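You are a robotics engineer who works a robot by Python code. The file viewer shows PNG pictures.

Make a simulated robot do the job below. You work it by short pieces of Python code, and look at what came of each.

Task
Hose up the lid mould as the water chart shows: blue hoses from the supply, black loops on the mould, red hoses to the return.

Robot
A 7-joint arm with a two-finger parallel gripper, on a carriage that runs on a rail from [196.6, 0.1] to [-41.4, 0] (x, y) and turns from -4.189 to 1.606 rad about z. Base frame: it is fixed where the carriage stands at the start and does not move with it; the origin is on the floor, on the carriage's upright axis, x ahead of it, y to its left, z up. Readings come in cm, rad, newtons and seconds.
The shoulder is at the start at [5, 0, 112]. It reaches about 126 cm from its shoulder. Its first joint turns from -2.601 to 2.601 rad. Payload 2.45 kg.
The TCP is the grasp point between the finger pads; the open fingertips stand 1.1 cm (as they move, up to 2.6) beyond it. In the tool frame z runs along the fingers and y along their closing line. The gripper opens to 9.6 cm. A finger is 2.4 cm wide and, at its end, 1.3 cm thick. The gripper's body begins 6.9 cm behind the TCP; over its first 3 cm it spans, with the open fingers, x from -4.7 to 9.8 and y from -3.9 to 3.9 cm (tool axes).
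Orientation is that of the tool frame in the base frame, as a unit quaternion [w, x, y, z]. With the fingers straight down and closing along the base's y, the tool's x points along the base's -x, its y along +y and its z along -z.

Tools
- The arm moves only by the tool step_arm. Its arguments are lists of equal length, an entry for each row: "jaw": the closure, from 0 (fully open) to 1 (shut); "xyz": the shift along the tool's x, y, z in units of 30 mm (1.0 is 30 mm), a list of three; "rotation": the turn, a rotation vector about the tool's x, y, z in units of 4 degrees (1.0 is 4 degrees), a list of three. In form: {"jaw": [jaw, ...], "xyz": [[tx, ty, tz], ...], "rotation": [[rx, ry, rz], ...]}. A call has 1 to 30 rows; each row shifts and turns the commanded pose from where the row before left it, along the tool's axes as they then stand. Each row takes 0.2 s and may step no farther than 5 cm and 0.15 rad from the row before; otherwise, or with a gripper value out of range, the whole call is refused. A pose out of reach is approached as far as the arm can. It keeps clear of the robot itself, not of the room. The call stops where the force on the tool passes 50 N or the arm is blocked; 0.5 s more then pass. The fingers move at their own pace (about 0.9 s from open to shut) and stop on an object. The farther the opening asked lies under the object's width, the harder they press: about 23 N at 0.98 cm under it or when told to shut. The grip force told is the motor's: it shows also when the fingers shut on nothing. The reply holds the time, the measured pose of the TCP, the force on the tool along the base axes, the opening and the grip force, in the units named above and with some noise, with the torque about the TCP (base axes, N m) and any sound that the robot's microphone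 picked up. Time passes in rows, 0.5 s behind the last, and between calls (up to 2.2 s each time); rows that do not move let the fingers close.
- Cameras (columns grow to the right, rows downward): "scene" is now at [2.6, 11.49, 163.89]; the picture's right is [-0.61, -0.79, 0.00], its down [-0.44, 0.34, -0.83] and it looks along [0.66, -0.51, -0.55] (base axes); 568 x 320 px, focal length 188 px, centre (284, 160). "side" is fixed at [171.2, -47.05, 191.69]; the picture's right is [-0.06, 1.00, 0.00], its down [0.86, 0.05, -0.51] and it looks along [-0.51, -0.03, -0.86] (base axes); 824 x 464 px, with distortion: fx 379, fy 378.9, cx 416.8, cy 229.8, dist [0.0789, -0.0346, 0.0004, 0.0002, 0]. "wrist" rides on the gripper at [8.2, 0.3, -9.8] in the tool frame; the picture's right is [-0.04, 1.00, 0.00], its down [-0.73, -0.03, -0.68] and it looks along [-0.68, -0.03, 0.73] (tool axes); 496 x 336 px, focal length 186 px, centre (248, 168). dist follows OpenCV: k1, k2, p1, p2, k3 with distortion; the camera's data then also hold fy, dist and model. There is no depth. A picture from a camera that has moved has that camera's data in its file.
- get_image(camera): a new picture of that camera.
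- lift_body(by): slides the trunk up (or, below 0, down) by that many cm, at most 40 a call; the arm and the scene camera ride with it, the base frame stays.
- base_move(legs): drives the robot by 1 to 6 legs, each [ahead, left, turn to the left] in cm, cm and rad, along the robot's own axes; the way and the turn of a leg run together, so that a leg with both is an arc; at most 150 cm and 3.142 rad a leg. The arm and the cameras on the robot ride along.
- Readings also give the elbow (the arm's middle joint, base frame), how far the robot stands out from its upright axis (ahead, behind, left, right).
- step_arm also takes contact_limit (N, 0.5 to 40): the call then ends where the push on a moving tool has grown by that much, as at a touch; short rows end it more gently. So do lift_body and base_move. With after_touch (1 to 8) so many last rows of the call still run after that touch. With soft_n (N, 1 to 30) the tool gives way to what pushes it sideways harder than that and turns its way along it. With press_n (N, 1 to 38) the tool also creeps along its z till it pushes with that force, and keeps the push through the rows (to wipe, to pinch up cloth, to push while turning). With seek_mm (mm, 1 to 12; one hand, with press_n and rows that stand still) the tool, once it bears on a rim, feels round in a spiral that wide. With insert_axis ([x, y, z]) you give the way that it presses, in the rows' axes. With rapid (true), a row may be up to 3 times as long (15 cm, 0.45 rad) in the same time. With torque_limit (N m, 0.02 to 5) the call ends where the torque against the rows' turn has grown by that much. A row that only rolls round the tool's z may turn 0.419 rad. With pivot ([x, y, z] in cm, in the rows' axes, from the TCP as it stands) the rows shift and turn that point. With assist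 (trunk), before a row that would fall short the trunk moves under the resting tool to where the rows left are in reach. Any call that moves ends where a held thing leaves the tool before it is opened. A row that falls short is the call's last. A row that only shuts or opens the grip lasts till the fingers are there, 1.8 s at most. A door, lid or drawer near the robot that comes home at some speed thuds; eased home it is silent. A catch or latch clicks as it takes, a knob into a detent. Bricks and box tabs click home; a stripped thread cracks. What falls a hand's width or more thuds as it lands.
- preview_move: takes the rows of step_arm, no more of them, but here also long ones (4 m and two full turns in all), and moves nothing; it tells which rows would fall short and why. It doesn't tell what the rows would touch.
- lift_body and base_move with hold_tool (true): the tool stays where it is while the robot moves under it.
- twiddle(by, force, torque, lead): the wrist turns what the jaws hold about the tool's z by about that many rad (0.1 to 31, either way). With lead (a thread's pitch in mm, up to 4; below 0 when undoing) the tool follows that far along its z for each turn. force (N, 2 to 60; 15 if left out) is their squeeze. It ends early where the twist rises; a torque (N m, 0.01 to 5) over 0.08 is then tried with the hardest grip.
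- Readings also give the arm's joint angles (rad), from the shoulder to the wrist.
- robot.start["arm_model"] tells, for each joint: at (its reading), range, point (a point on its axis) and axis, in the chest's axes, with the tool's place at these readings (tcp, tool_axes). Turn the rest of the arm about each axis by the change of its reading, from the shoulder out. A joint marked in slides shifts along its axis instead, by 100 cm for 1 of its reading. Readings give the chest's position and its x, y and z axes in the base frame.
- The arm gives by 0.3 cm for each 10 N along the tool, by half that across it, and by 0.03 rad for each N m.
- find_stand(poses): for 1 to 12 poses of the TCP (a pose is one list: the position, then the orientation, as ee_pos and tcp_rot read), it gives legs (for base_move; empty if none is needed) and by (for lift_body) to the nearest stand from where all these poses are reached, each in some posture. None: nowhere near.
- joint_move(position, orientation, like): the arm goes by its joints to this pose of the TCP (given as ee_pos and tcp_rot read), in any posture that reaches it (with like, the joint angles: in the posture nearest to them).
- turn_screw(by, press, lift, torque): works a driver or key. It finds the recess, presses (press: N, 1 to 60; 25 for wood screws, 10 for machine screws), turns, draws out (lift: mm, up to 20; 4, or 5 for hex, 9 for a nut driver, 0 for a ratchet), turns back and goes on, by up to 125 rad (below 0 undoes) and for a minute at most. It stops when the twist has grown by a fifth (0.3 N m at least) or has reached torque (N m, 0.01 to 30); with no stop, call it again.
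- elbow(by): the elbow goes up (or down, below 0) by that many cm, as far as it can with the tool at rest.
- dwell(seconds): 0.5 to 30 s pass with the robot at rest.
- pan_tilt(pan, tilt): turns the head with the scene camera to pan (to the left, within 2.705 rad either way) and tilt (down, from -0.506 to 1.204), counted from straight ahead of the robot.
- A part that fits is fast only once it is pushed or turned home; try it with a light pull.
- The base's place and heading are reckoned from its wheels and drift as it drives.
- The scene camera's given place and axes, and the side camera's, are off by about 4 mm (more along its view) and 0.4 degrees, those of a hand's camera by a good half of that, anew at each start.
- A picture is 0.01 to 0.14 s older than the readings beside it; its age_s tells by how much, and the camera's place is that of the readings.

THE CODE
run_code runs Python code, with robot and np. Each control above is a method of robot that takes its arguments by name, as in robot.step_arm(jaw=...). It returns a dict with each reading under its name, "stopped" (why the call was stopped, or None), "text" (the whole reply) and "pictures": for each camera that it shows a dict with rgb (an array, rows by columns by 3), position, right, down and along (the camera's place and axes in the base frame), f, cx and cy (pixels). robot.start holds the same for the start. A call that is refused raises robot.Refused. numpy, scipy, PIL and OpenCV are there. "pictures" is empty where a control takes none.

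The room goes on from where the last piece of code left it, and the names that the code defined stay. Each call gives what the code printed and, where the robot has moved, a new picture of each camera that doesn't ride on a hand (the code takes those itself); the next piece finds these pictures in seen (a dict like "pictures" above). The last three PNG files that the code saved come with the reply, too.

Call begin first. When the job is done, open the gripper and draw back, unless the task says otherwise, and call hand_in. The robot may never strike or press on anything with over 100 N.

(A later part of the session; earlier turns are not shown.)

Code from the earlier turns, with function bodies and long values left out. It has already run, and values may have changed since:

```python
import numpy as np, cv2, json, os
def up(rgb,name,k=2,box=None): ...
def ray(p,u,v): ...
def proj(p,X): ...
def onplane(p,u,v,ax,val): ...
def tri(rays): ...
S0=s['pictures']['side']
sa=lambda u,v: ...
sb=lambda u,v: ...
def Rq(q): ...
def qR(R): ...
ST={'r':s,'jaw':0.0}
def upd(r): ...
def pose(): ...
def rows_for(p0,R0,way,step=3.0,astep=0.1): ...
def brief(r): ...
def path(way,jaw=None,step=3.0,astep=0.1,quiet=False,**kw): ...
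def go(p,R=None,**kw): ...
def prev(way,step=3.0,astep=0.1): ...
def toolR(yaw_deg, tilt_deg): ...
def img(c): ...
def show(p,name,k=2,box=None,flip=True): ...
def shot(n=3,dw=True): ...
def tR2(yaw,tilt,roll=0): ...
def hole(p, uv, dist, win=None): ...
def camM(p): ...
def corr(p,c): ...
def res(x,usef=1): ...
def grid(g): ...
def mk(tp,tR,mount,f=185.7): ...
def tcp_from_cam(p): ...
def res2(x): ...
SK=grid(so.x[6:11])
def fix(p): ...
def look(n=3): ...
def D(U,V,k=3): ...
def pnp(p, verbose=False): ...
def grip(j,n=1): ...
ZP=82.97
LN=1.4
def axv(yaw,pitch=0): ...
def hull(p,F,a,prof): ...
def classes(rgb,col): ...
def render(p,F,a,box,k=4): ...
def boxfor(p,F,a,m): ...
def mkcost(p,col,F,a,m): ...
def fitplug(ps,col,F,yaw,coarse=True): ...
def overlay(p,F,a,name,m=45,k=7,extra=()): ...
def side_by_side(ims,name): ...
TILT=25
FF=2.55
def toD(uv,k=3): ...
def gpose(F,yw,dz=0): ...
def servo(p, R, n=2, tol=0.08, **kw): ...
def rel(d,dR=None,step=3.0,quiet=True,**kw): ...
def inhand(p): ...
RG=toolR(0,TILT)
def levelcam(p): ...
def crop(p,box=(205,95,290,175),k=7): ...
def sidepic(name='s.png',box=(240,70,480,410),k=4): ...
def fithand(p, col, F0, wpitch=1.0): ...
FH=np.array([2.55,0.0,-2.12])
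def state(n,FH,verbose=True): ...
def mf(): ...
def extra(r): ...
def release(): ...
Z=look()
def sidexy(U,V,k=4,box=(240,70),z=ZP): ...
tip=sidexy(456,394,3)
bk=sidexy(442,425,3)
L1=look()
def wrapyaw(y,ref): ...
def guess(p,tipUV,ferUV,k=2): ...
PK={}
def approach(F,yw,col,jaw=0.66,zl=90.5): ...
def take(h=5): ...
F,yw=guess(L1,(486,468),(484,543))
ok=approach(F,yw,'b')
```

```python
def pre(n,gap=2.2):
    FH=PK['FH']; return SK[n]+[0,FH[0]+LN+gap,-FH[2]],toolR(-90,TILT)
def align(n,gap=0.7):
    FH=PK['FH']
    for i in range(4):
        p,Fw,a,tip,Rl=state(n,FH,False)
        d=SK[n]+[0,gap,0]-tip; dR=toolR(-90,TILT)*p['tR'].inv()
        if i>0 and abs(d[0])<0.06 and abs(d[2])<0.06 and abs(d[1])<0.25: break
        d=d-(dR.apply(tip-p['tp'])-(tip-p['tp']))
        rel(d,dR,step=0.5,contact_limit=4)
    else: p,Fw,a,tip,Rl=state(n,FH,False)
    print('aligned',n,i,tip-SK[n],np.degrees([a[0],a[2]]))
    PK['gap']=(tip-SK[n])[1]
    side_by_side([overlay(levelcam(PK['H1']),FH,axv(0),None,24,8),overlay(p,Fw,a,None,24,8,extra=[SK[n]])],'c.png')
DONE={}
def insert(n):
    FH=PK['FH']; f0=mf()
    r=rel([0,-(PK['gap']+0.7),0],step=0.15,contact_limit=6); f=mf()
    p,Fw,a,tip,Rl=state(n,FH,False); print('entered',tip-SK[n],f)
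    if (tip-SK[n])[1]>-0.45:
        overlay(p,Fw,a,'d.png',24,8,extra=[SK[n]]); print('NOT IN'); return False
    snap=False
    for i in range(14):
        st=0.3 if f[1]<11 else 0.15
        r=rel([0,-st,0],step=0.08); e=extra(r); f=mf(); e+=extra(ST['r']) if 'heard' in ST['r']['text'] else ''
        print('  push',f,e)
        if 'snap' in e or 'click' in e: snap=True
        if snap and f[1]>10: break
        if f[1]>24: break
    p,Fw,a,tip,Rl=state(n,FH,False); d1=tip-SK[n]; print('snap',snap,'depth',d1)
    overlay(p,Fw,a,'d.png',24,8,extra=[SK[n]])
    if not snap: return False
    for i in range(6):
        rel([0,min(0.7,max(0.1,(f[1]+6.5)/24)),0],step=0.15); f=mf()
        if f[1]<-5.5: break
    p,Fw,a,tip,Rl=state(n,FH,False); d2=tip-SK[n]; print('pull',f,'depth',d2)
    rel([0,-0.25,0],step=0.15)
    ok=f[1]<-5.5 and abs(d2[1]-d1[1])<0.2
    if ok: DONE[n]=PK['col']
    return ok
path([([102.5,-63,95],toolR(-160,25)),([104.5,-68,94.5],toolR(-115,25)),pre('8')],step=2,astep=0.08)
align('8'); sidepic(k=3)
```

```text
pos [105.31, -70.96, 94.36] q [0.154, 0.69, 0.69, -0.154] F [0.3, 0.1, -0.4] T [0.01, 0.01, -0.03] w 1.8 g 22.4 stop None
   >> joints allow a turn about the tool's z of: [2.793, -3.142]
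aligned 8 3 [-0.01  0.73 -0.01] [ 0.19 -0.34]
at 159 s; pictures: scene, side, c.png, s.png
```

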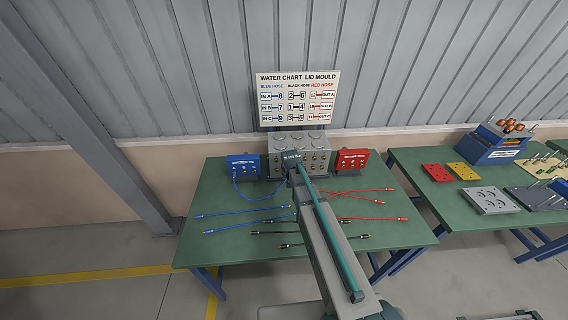

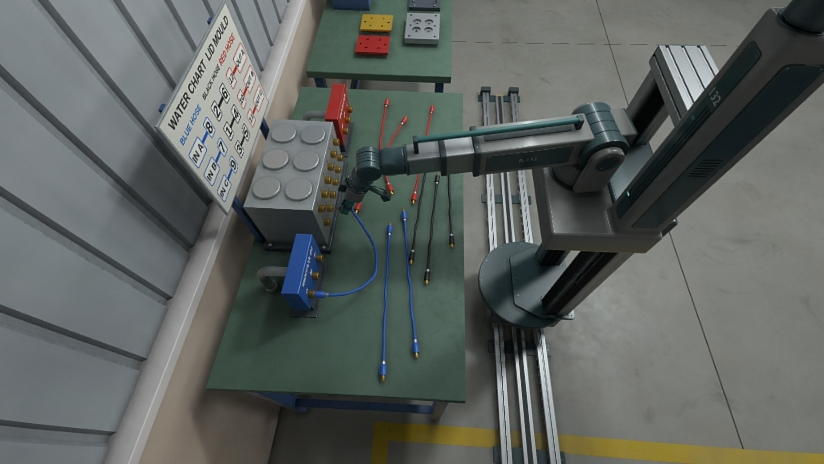

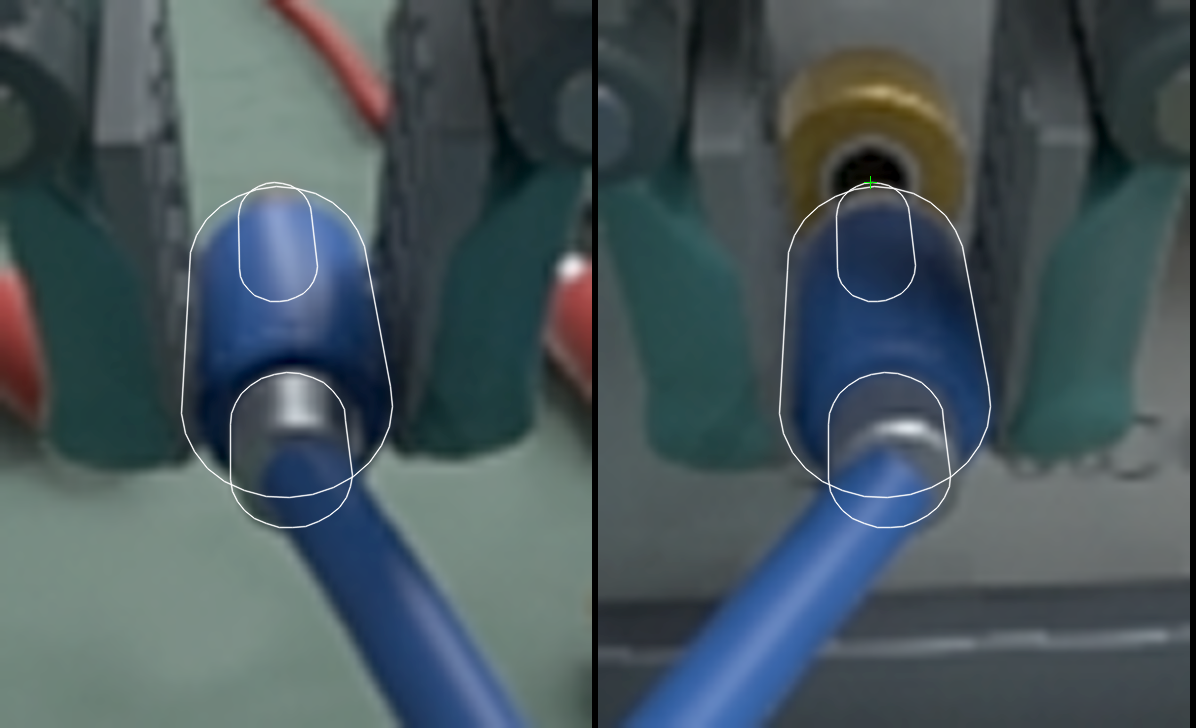

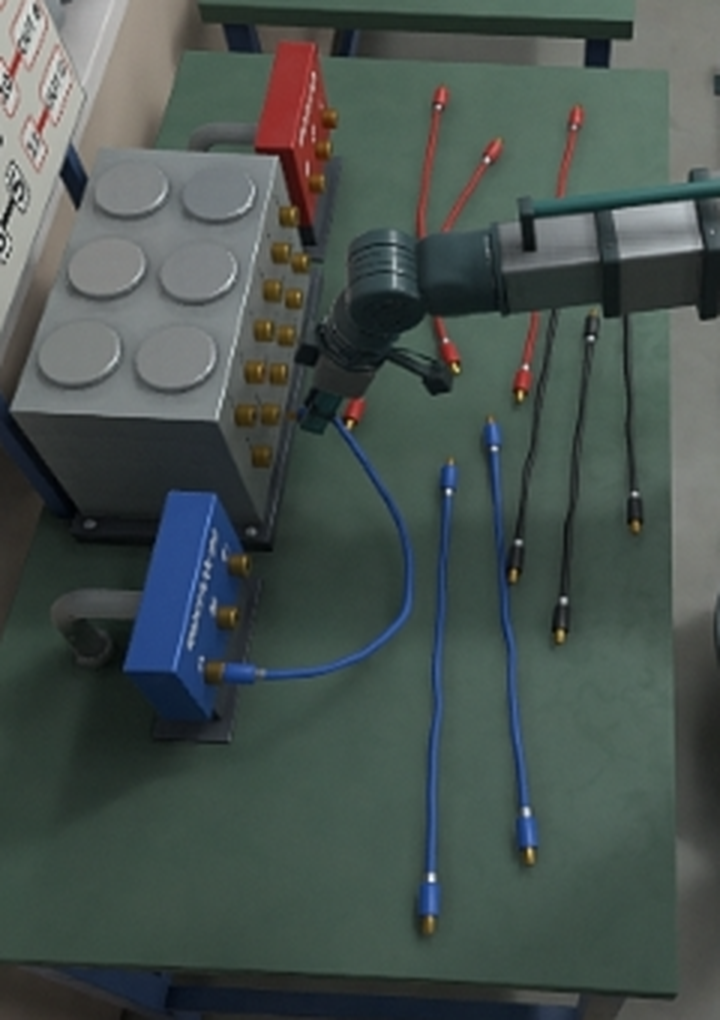

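```python
DONE['IA']='b'
ok=insert('8'); print(ok)
if ok:
    release(); Z=look(); show(Z,'a.png',2); sidepic(k=3)
```

```text
entered [ 0.03 -0.54  0.03] [1.27 4.76 1.54]
  push [0.99 4.9  1.06] 
  push [ 0.83  9.38 -1.15] 
  push [ 1.34 12.76 -1.72] 
  push [ 1.83 15.33 -0.15] 
  push [ 1.34 12.33 -1.87] heard: snap
snap True depth [ 0.04 -1.46  0.03]
pull [ 0.98 -6.14  0.62] depth [ 0.04 -1.47  0.06]
True
at 178 s; pictures: scene, side, d.png, a.png, s.png
```

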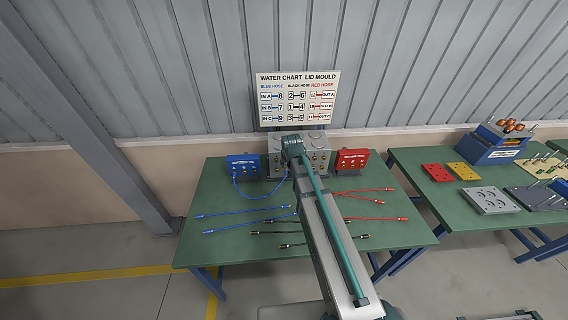

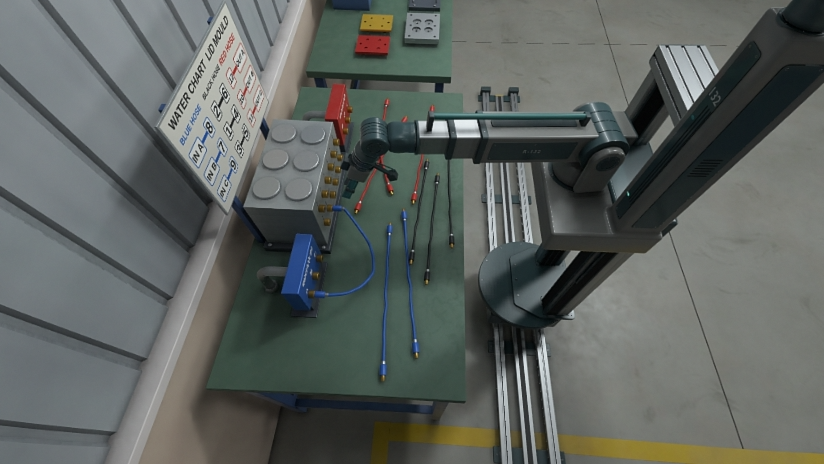

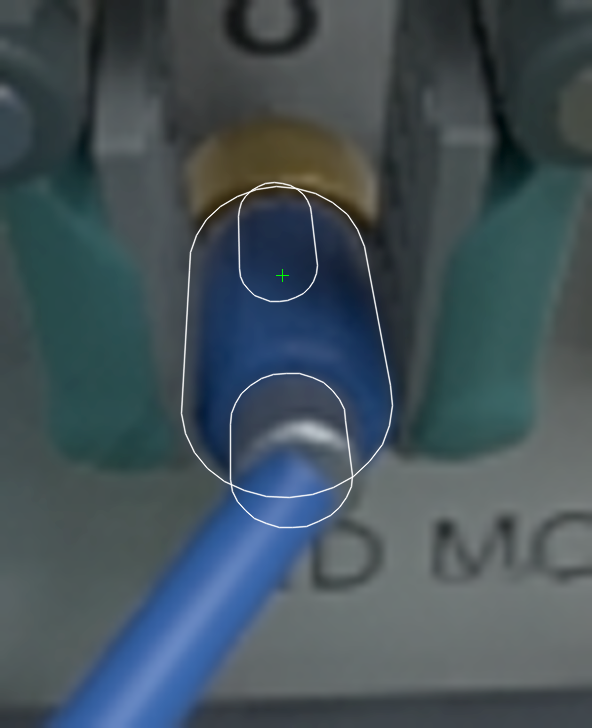

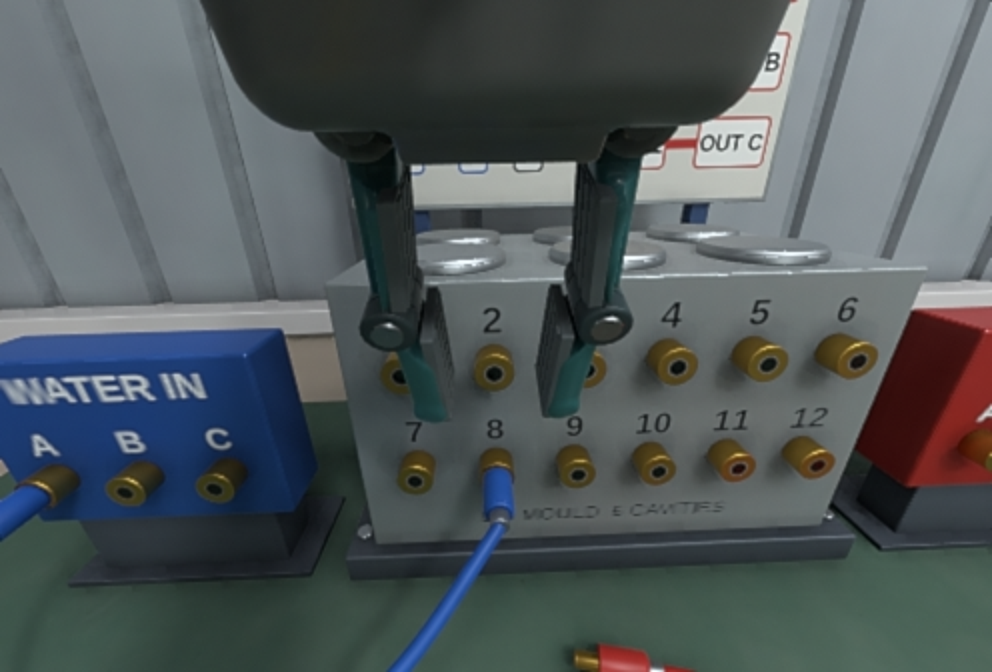

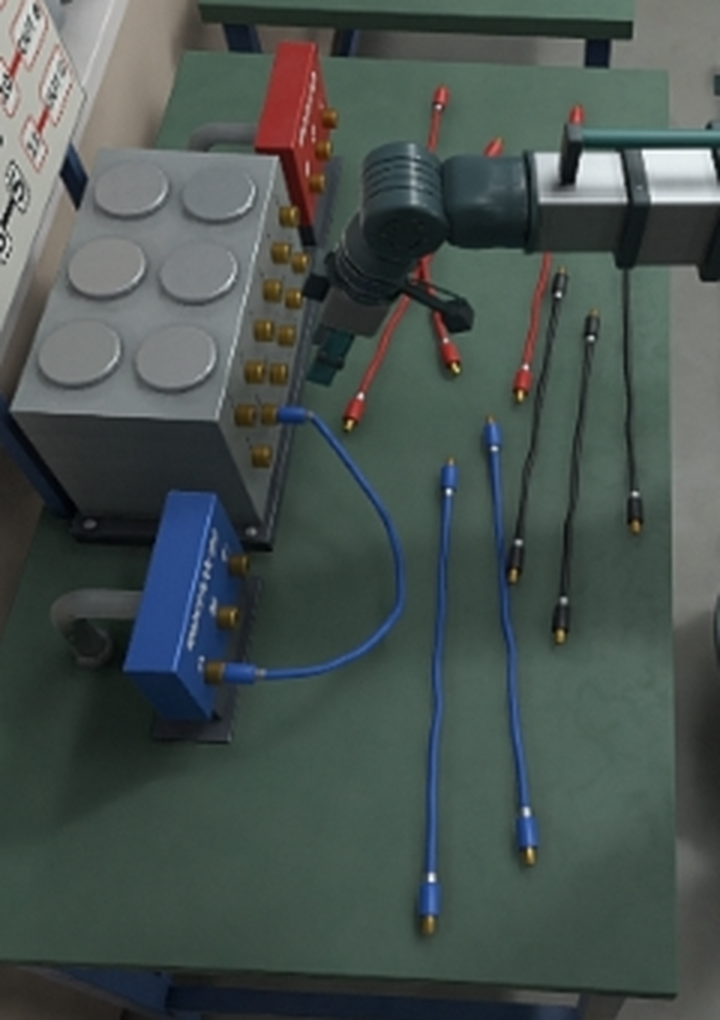

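```python
def gside(tipUV,ferUV,k=3,box=(240,70),ref=-90):
    t=sidexy(*tipUV,k,box); b=sidexy(*ferUV,k,box)
    yw=np.degrees(np.arctan2(*(t-b)[[1,0]])); return t-axv(yw)*LN,wrapyaw(yw,ref)
F,yw=gside((451,458),(449,490)); print(F,yw)
path([([106,-62,102],toolR(-130,10)),([F[0],F[1],98],toolR(yw,0))],jaw=0.55,quiet=True)
ok=approach(F,yw,'b'); print(ok)
if ok:
    take()
    path([([108,-61,98],toolR(-160,25)),([110,-68,98],toolR(-105,25)),(pre('7')[0]+[0,0,2],pre('7')[1]),pre('7')],step=2,astep=0.08)
    align('7'); sidepic(k=3)
```

```text
[105.66 -59.83  82.97] -177.7363432994557
L1 [105.53 -59.85  82.97] -179.01422345053572
L2 [105.59 -59.78  82.97] -180.20263966818908
both [105.54 -59.83  82.97] -178.44045608134115
at grasp [107.98 -59.9   85.09] FH [ 2.44 -0.15 -2.11] FH3 [ 2.41 -0.07 -2.11] -179.13160910459155 force [0.3, -0.2, -0.1] None
True
width 1.8 22.5
in hand (array([ 2.44, -0.15, -2.24]), np.float64(-2.278496947772901)) (array([ 2.44, -0.09, -2.16]), np.float64(-0.8022218895126105)) w 1.8
FH [ 2.44  0.   -2.12]
pos [110.39, -71.4, 94.08] q [0.152, 0.691, 0.69, -0.155] F [0.4, 0.1, -0.7] T [0.0, -0.01, -0.03] w 1.8 g 23.4 stop None
   >> joints allow a turn about the tool's z of: [2.618, -3.142]
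aligned 7 2 [-0.03  0.68 -0.01] [0.08 0.07]
at 201 s; pictures: scene, side, b.png, c.png, s.png
```

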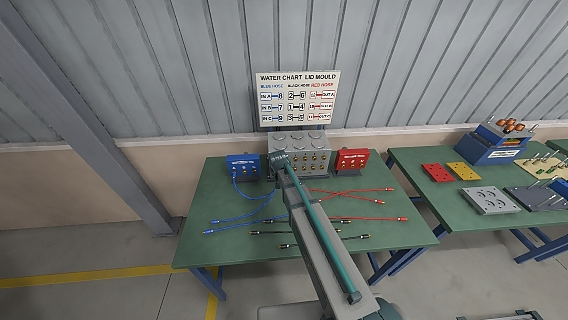

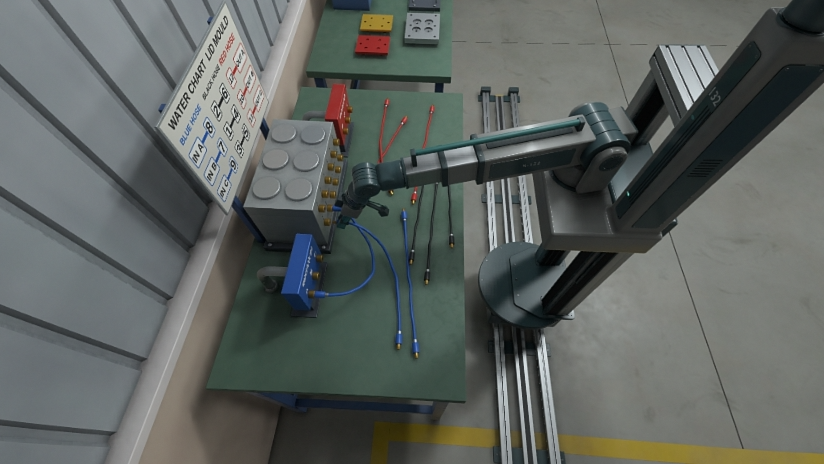

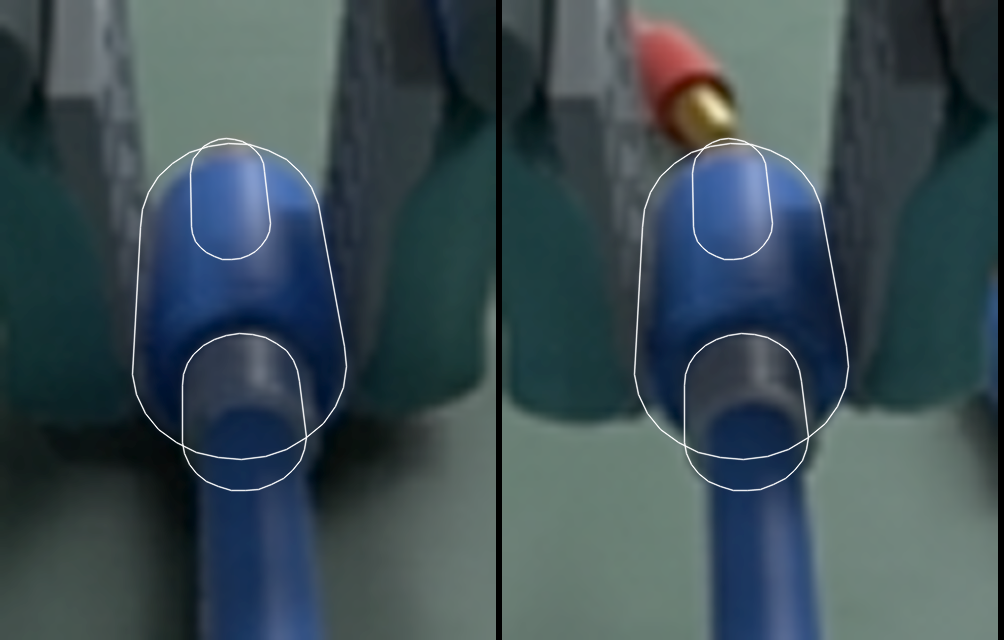

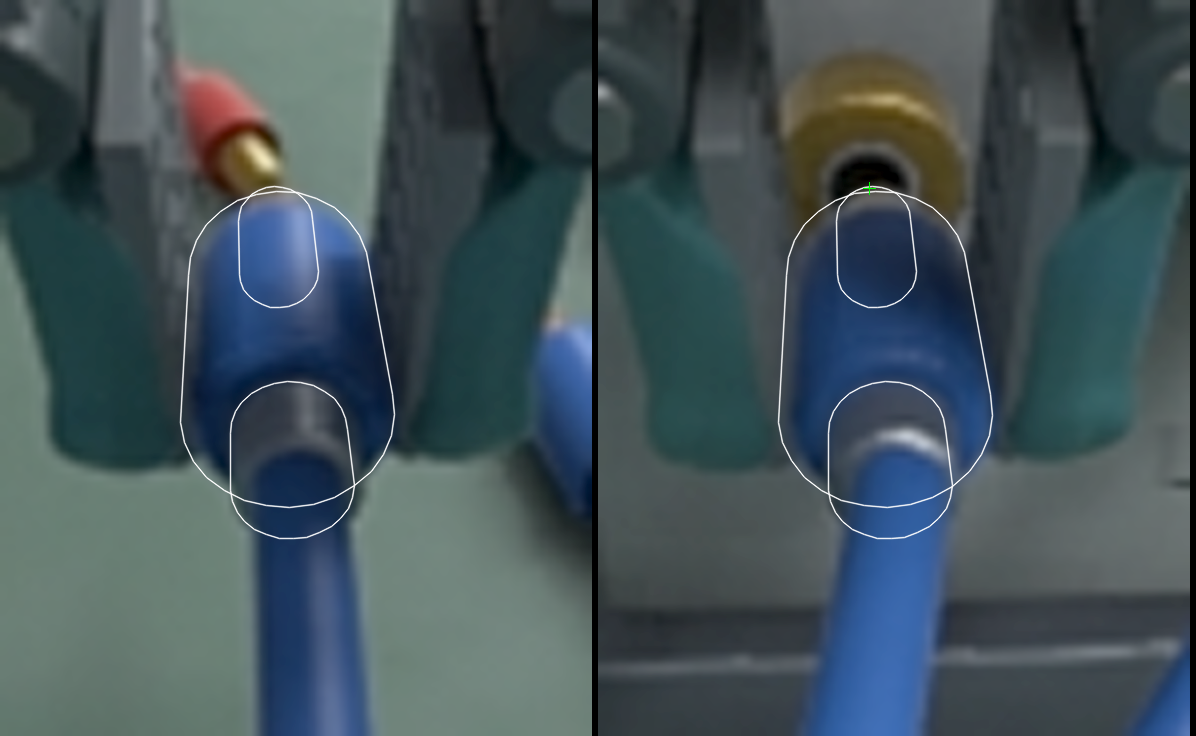

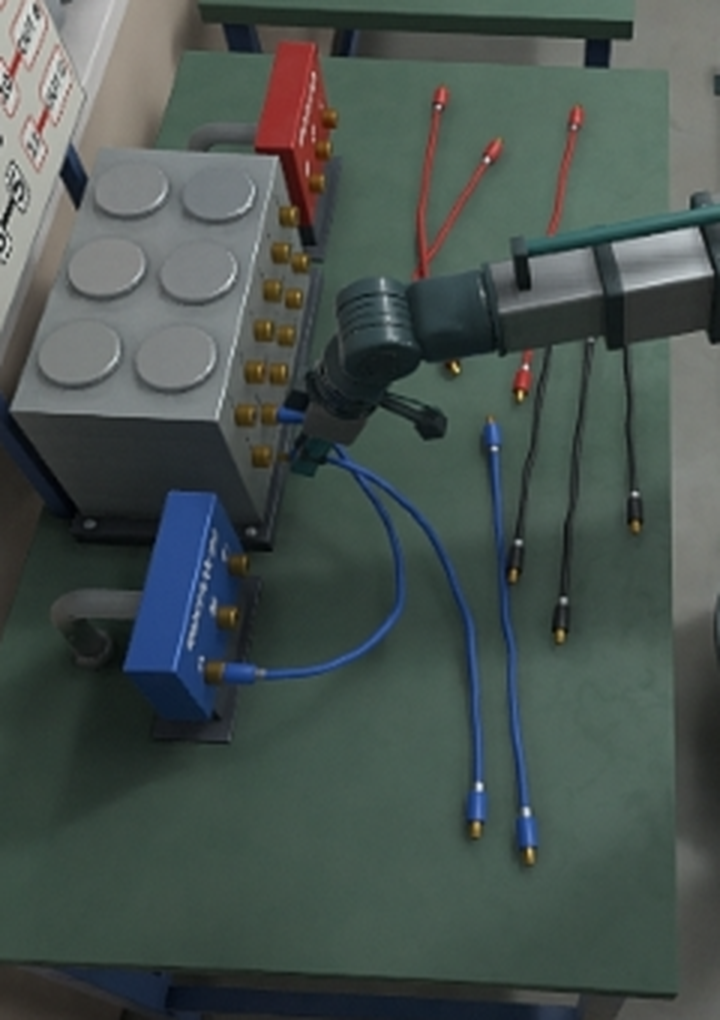

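```python
ok=insert('7'); print(ok)
if ok:
    release(); Z=look(); show(Z,'a.png',2); sidepic(k=3)
```

```text
entered [ 0.06 -0.5   0.04] [ 3.36  4.36 -0.21]
  push [ 2.44  4.68 -0.73] 
  push [3.59 8.69 0.93] 
  push [ 1.91 13.35 -1.58] 
  push [ 1.78 14.8   0.48] 
  push [ 1.86 11.73 -2.15] heard: snap
snap True depth [ 0.05 -1.4   0.03]
pull [ 1.64 -5.55  0.21] depth [ 0.06 -1.4   0.05]
True
at 219 s; pictures: scene, side, d.png, a.png, s.png
```

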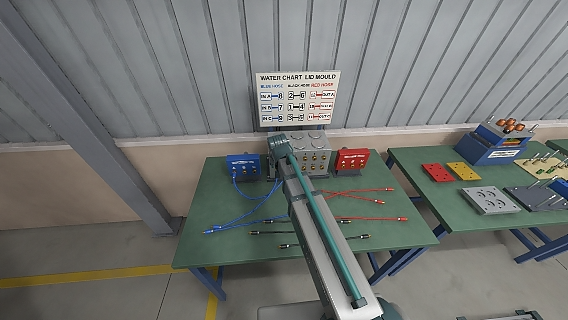

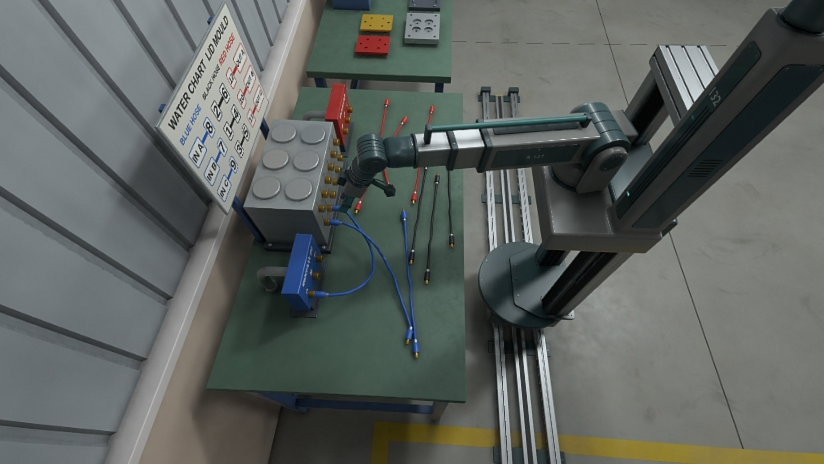

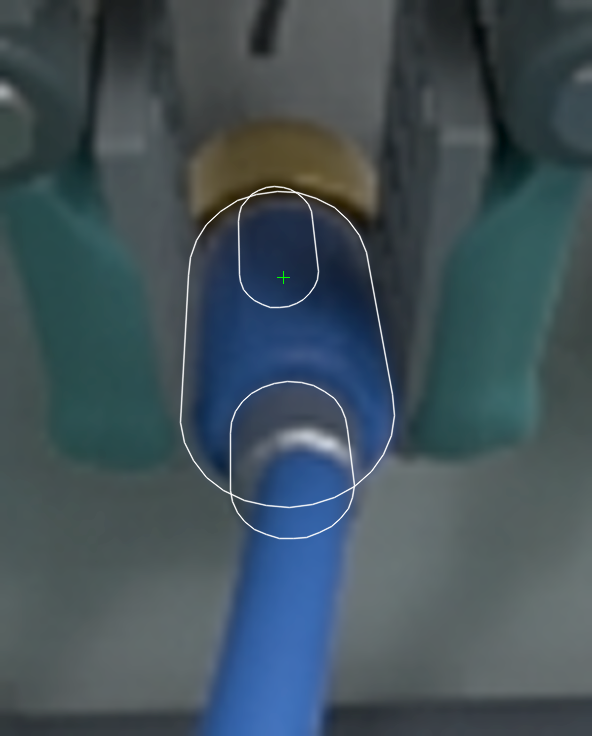

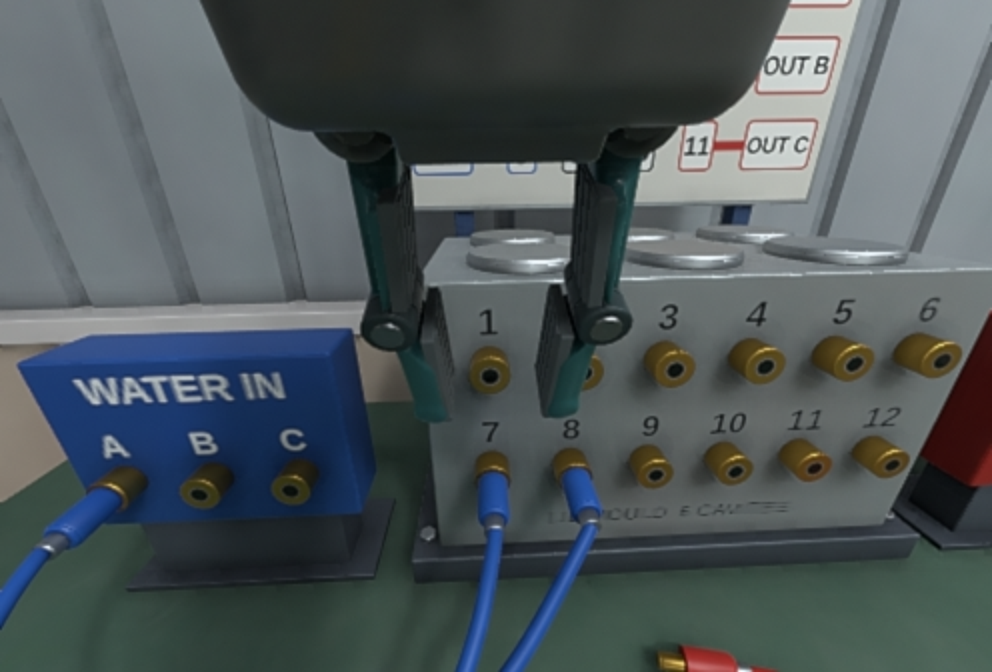

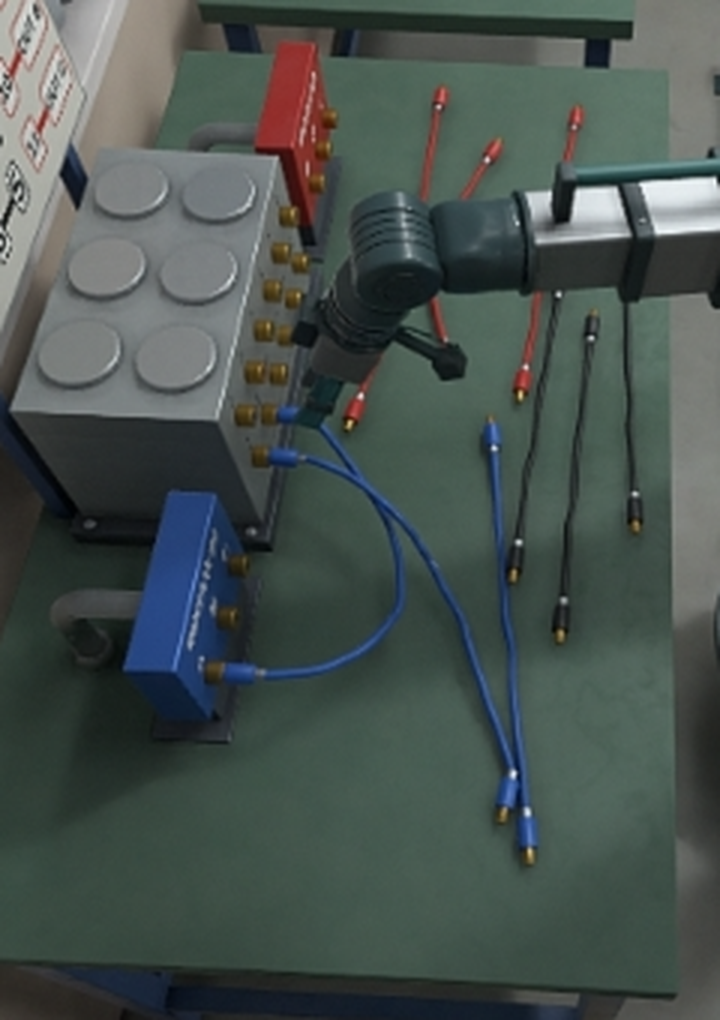

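```python
F,yw=gside((490,415),(494,449)); print(F,yw)
path([([104,-60,102],toolR(-130,10)),([F[0],F[1],98],toolR(yw,0))],jaw=0.55,quiet=True)
ok=approach(F,yw,'b'); print(ok)
if ok:
    take()
    path([([101,-57,98],toolR(-165,25)),([100,-66,98],toolR(-115,25)),(pre('9')[0]+[0,0,2],pre('9')[1]),pre('9')],step=2,astep=0.08)
    align('9'); sidepic(k=3)
```

```text
[ 99.58 -55.71  82.97] -170.14356424226872
L1 [ 99.82 -55.5   82.97] -172.54757376322692
L2 [ 99.58 -55.57  82.97] -173.54033454866686
both [ 99.78 -55.51  82.97] -173.02808449469603
at grasp [102.25 -55.27  85.04] FH [ 2.48 -0.04 -2.07] FH3 [ 2.48 -0.06 -2.07] -173.51744210081284 force [0.4, 0.5, -0.2] None
True
width 1.77 22.8
in hand (array([ 2.48, -0.03, -2.2 ]), np.float64(1.3171976753829417)) (array([ 2.48, -0.05, -2.16]), np.float64(0.42964948503407646)) w 1.77
FH [ 2.48  0.   -2.12]
pos [100.19, -71.23, 93.99] q [0.153, 0.689, 0.691, -0.153] F [0.9, -0.9, -0.1] T [-0.03, -0.01, 0.0] w 1.76 g 22.5 stop None
   >> joints allow a turn about the tool's z of: [2.967, -2.967]
aligned 9 1 [-0.    0.76  0.01] [-0.01 -0.06]
at 242 s; pictures: scene, side, b.png, c.png, s.png
```

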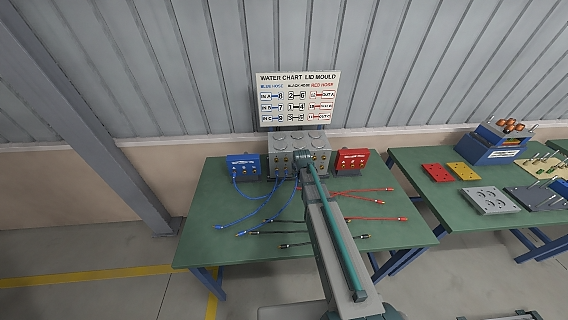

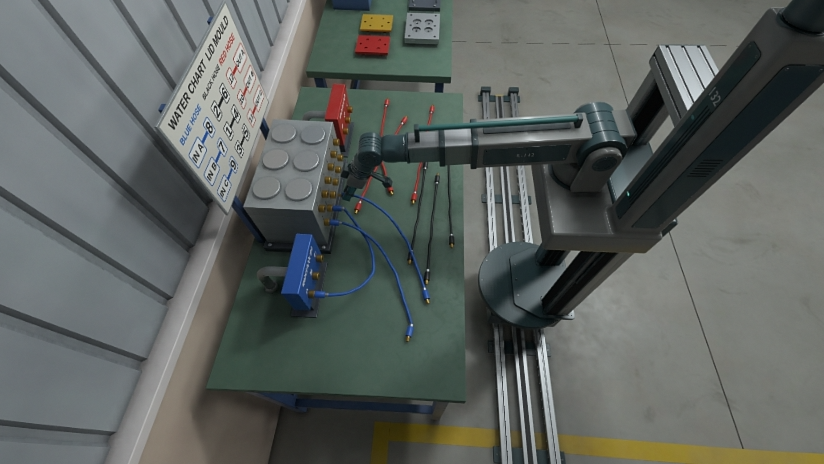

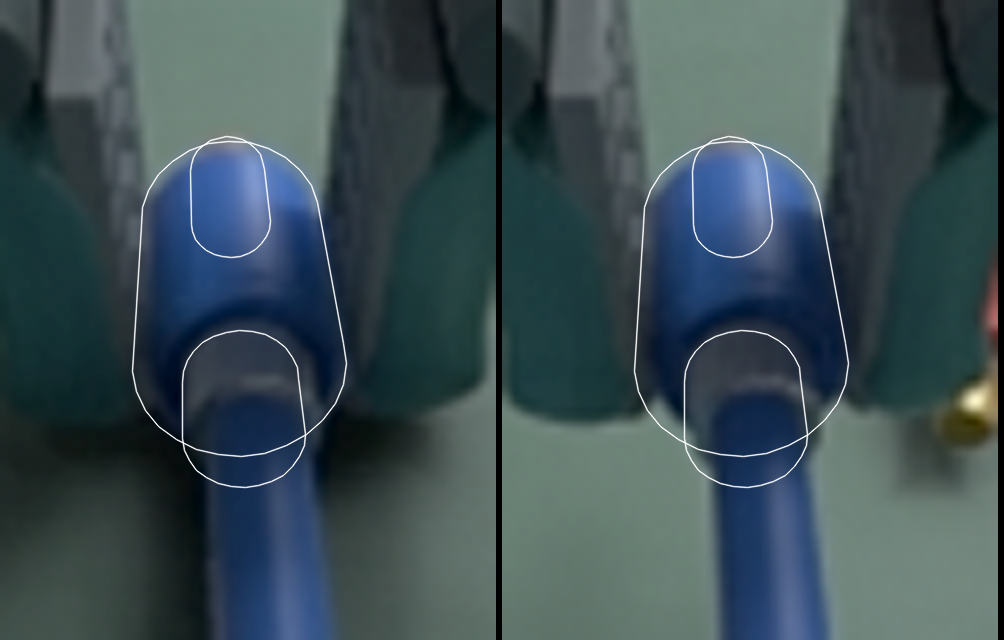

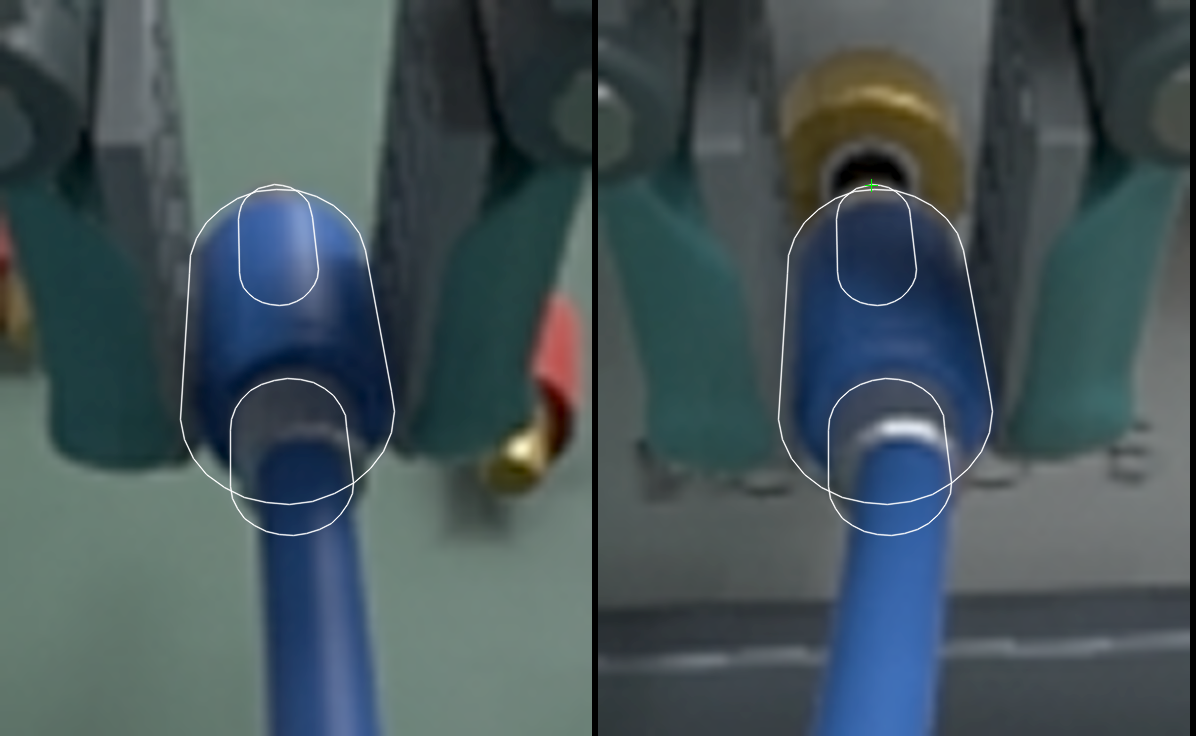

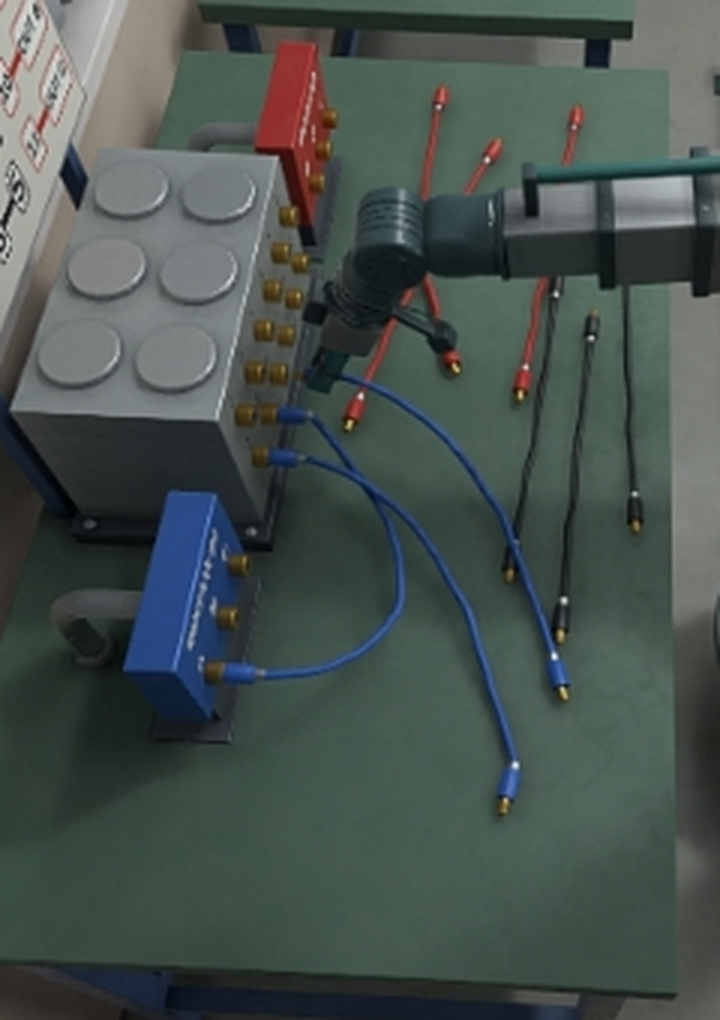

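```python
ok=insert('9'); print(ok)
if ok:
    release(); Z=look(); show(Z,'a.png',2); sidepic(k=3)
```

```text
entered [ 0.   -0.42  0.05] [ 0.92  5.23 -0.36]
NOT IN
False
at 245 s; pictures: scene, side, d.png
```

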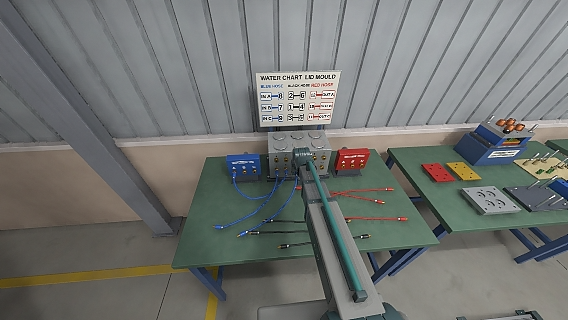

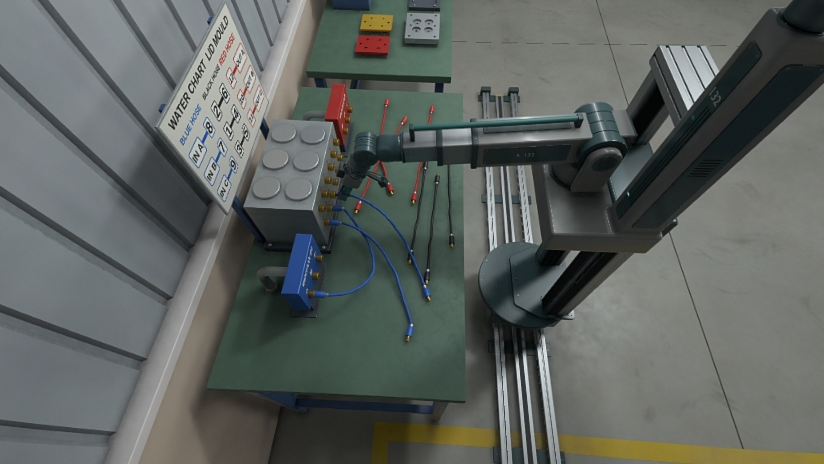

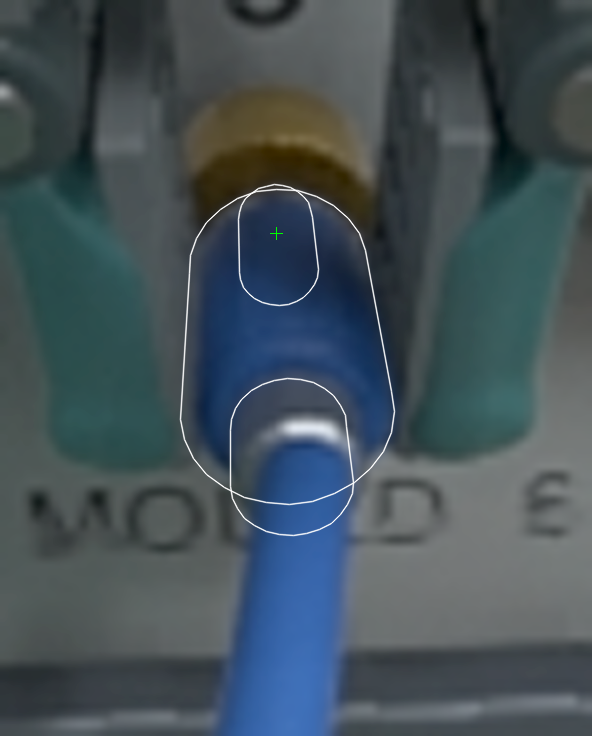

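```python
def insert(n):
    FH=PK['FH']
    if PK['gap']>-0.3: r=rel([0,-(PK['gap']+0.75),0],step=0.15,contact_limit=7)
    f=mf()
    p,Fw,a,tip,Rl=state(n,FH,False); print('entered',tip-SK[n],f); PK['gap']=(tip-SK[n])[1]
    if (tip-SK[n])[1]>-0.3:
        overlay(p,Fw,a,'d.png',24,8,extra=[SK[n]]); print('NOT IN'); return False
    snap=False
    for i in range(14):
        st=0.3 if f[1]<11 else 0.15
        r=rel([0,-st,0],step=0.08); e=extra(r); f=mf(); e+=extra(ST['r']) if 'heard' in ST['r']['text'] else ''
        print('  push',f,e)
        if 'snap' in e or 'click' in e: snap=True
        if snap and f[1]>10: break
        if f[1]>23: break
    p,Fw,a,tip,Rl=state(n,FH,False); d1=tip-SK[n]; print('snap',snap,'depth',d1)
    overlay(p,Fw,a,'d.png',24,8,extra=[SK[n]])
    if not snap: return False
    for i in range(6):
        rel([0,min(0.7,max(0.1,(f[1]+7.5)/24)),0],step=0.15); f=mf()
        if f[1]<-6.5: break
    p,Fw,a,tip,Rl=state(n,FH,False); d2=tip-SK[n]; print('pull',f,'depth',d2)
    rel([0,-0.3,0],step=0.15)
    ok=f[1]<-6.5 and abs(d2[1]-d1[1])<0.2
    if ok: DONE[n]=PK['col']
    return ok
PK['gap']=-0.42
ok=insert('9'); print(ok)
if ok:
    release(); Z=look(); show(Z,'a.png',2); sidepic(k=3)
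```

```text
entered [ 0.   -0.42  0.05] [ 1.2   4.42 -0.57]
  push [ 1.28  5.81 -0.59] 
  push [ 0.93  9.56 -0.89] 
  push [ 1.72 13.81 -1.58] 
  push [ 1.34 15.03 -2.18] 
  push [ 1.61 12.06 -2.1 ] heard: snap
snap True depth [ 0.02 -1.38  0.05]
pull [ 0.82 -6.58  0.54] depth [ 0.02 -1.37  0.06]
True
at 261 s; pictures: scene, side, d.png, a.png, s.png
```

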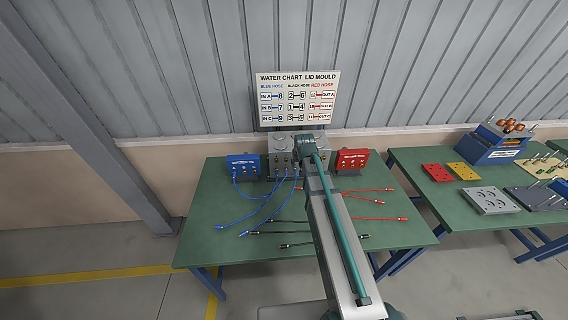

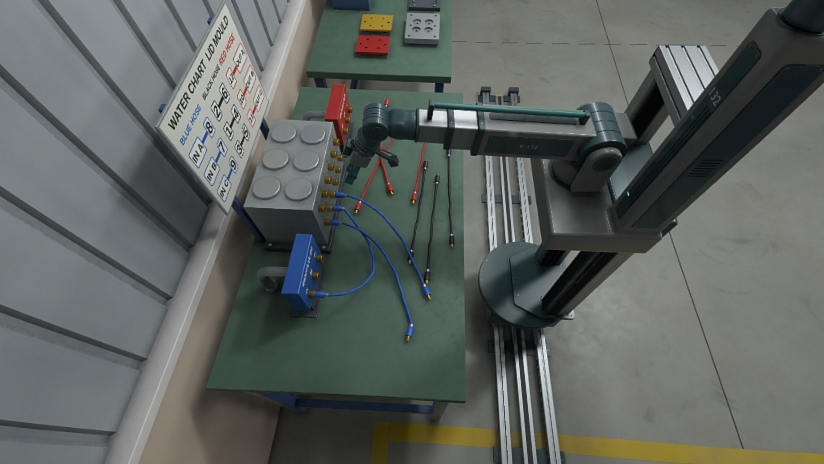

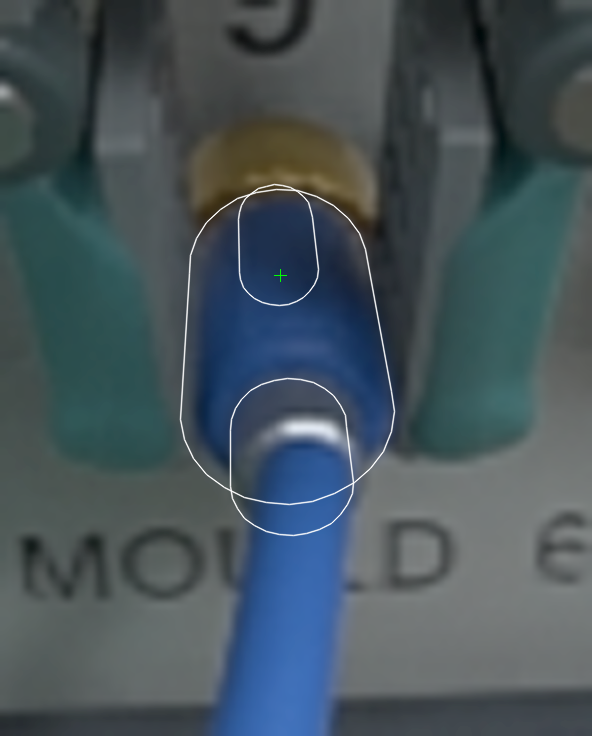

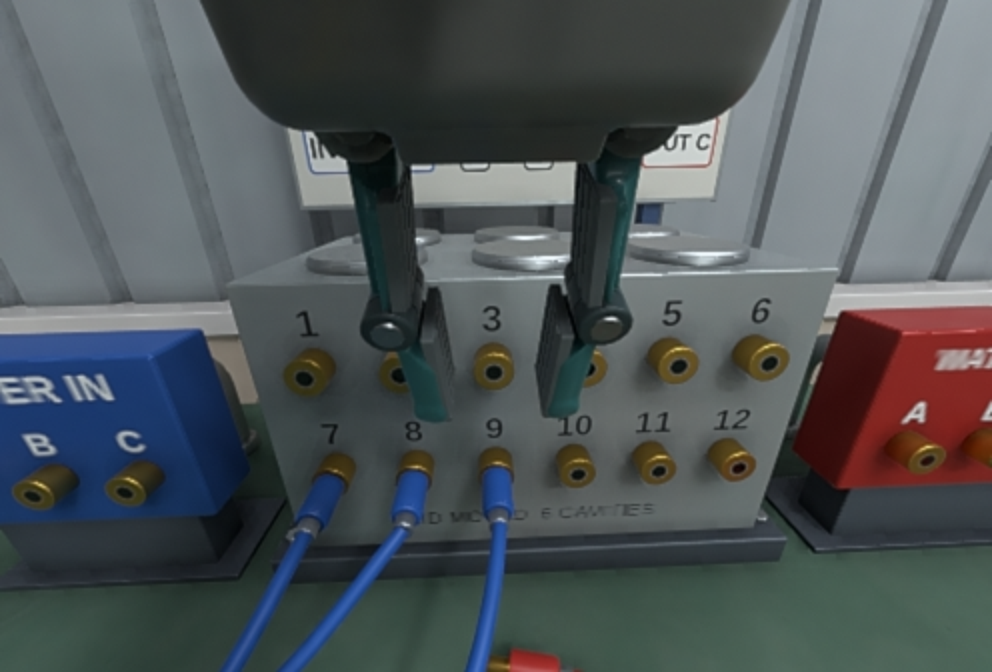

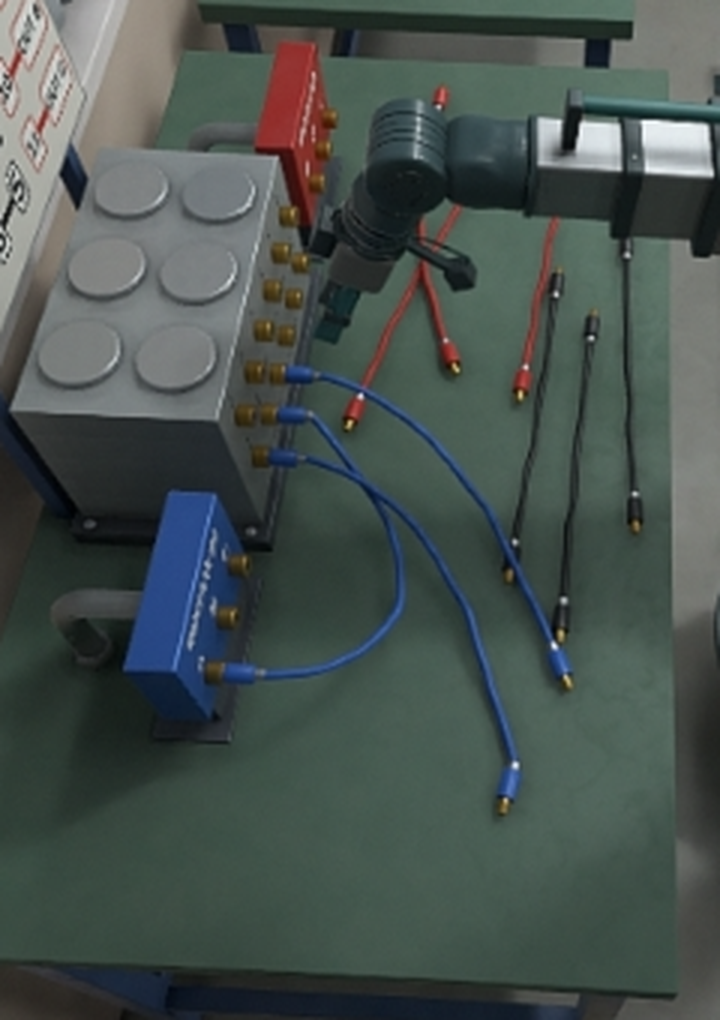

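```python
F,yw=gside((502,814),(515,765)); print(F,yw)
path([([115,-60,104],toolR(-60,10)),([F[0],F[1],100],toolR(yw,0))],jaw=0.55,quiet=True)
ok=approach(F,yw,'b'); print(ok)
if ok:
    take()
    path([([136,-57,97],toolR(-30,25)),([130,-66,98],toolR(-75,25)),(pre('IB')[0]+[0,0,2],pre('IB')[1]),pre('IB')],step=2,astep=0.08)
    align('IB'); sidepic(k=3)
```

```text
[141.96 -51.13  82.97] -11.163141279552121
L1 [141.85 -51.3   82.97] -11.856255179776847
L2 [141.78 -51.15  82.97] -11.448496900669177
both [141.85 -51.25  82.97] -12.25892832983197
at grasp [139.32 -50.82  85.06] FH [ 2.57  0.11 -2.09] FH3 [ 2.22  0.08 -2.09] -13.011812911889887 force [-1.0, -0.1, -0.3] None
True
width 1.79 23.1
in hand (array([ 2.57, -0.1 , -2.32]), np.float64(-3.5089865996875447)) (array([ 2.57, -0.12, -2.3 ]), np.float64(-3.789533700413885)) w 1.79
FH [ 2.57  0.   -2.26]
pos [128.7, -71.22, 94.47] q [0.155, 0.688, 0.692, -0.153] F [-0.5, -0.1, 0.0] T [0.02, -0.02, 0.02] w 1.79 g 22.8 stop None
   >> joints allow a turn about the tool's z of: [2.443, -3.491]
aligned IB 1 [ 0.05  0.76 -0.02] [-0.16  0.07]
at 283 s; pictures: scene, side, b.png, c.png, s.png
```

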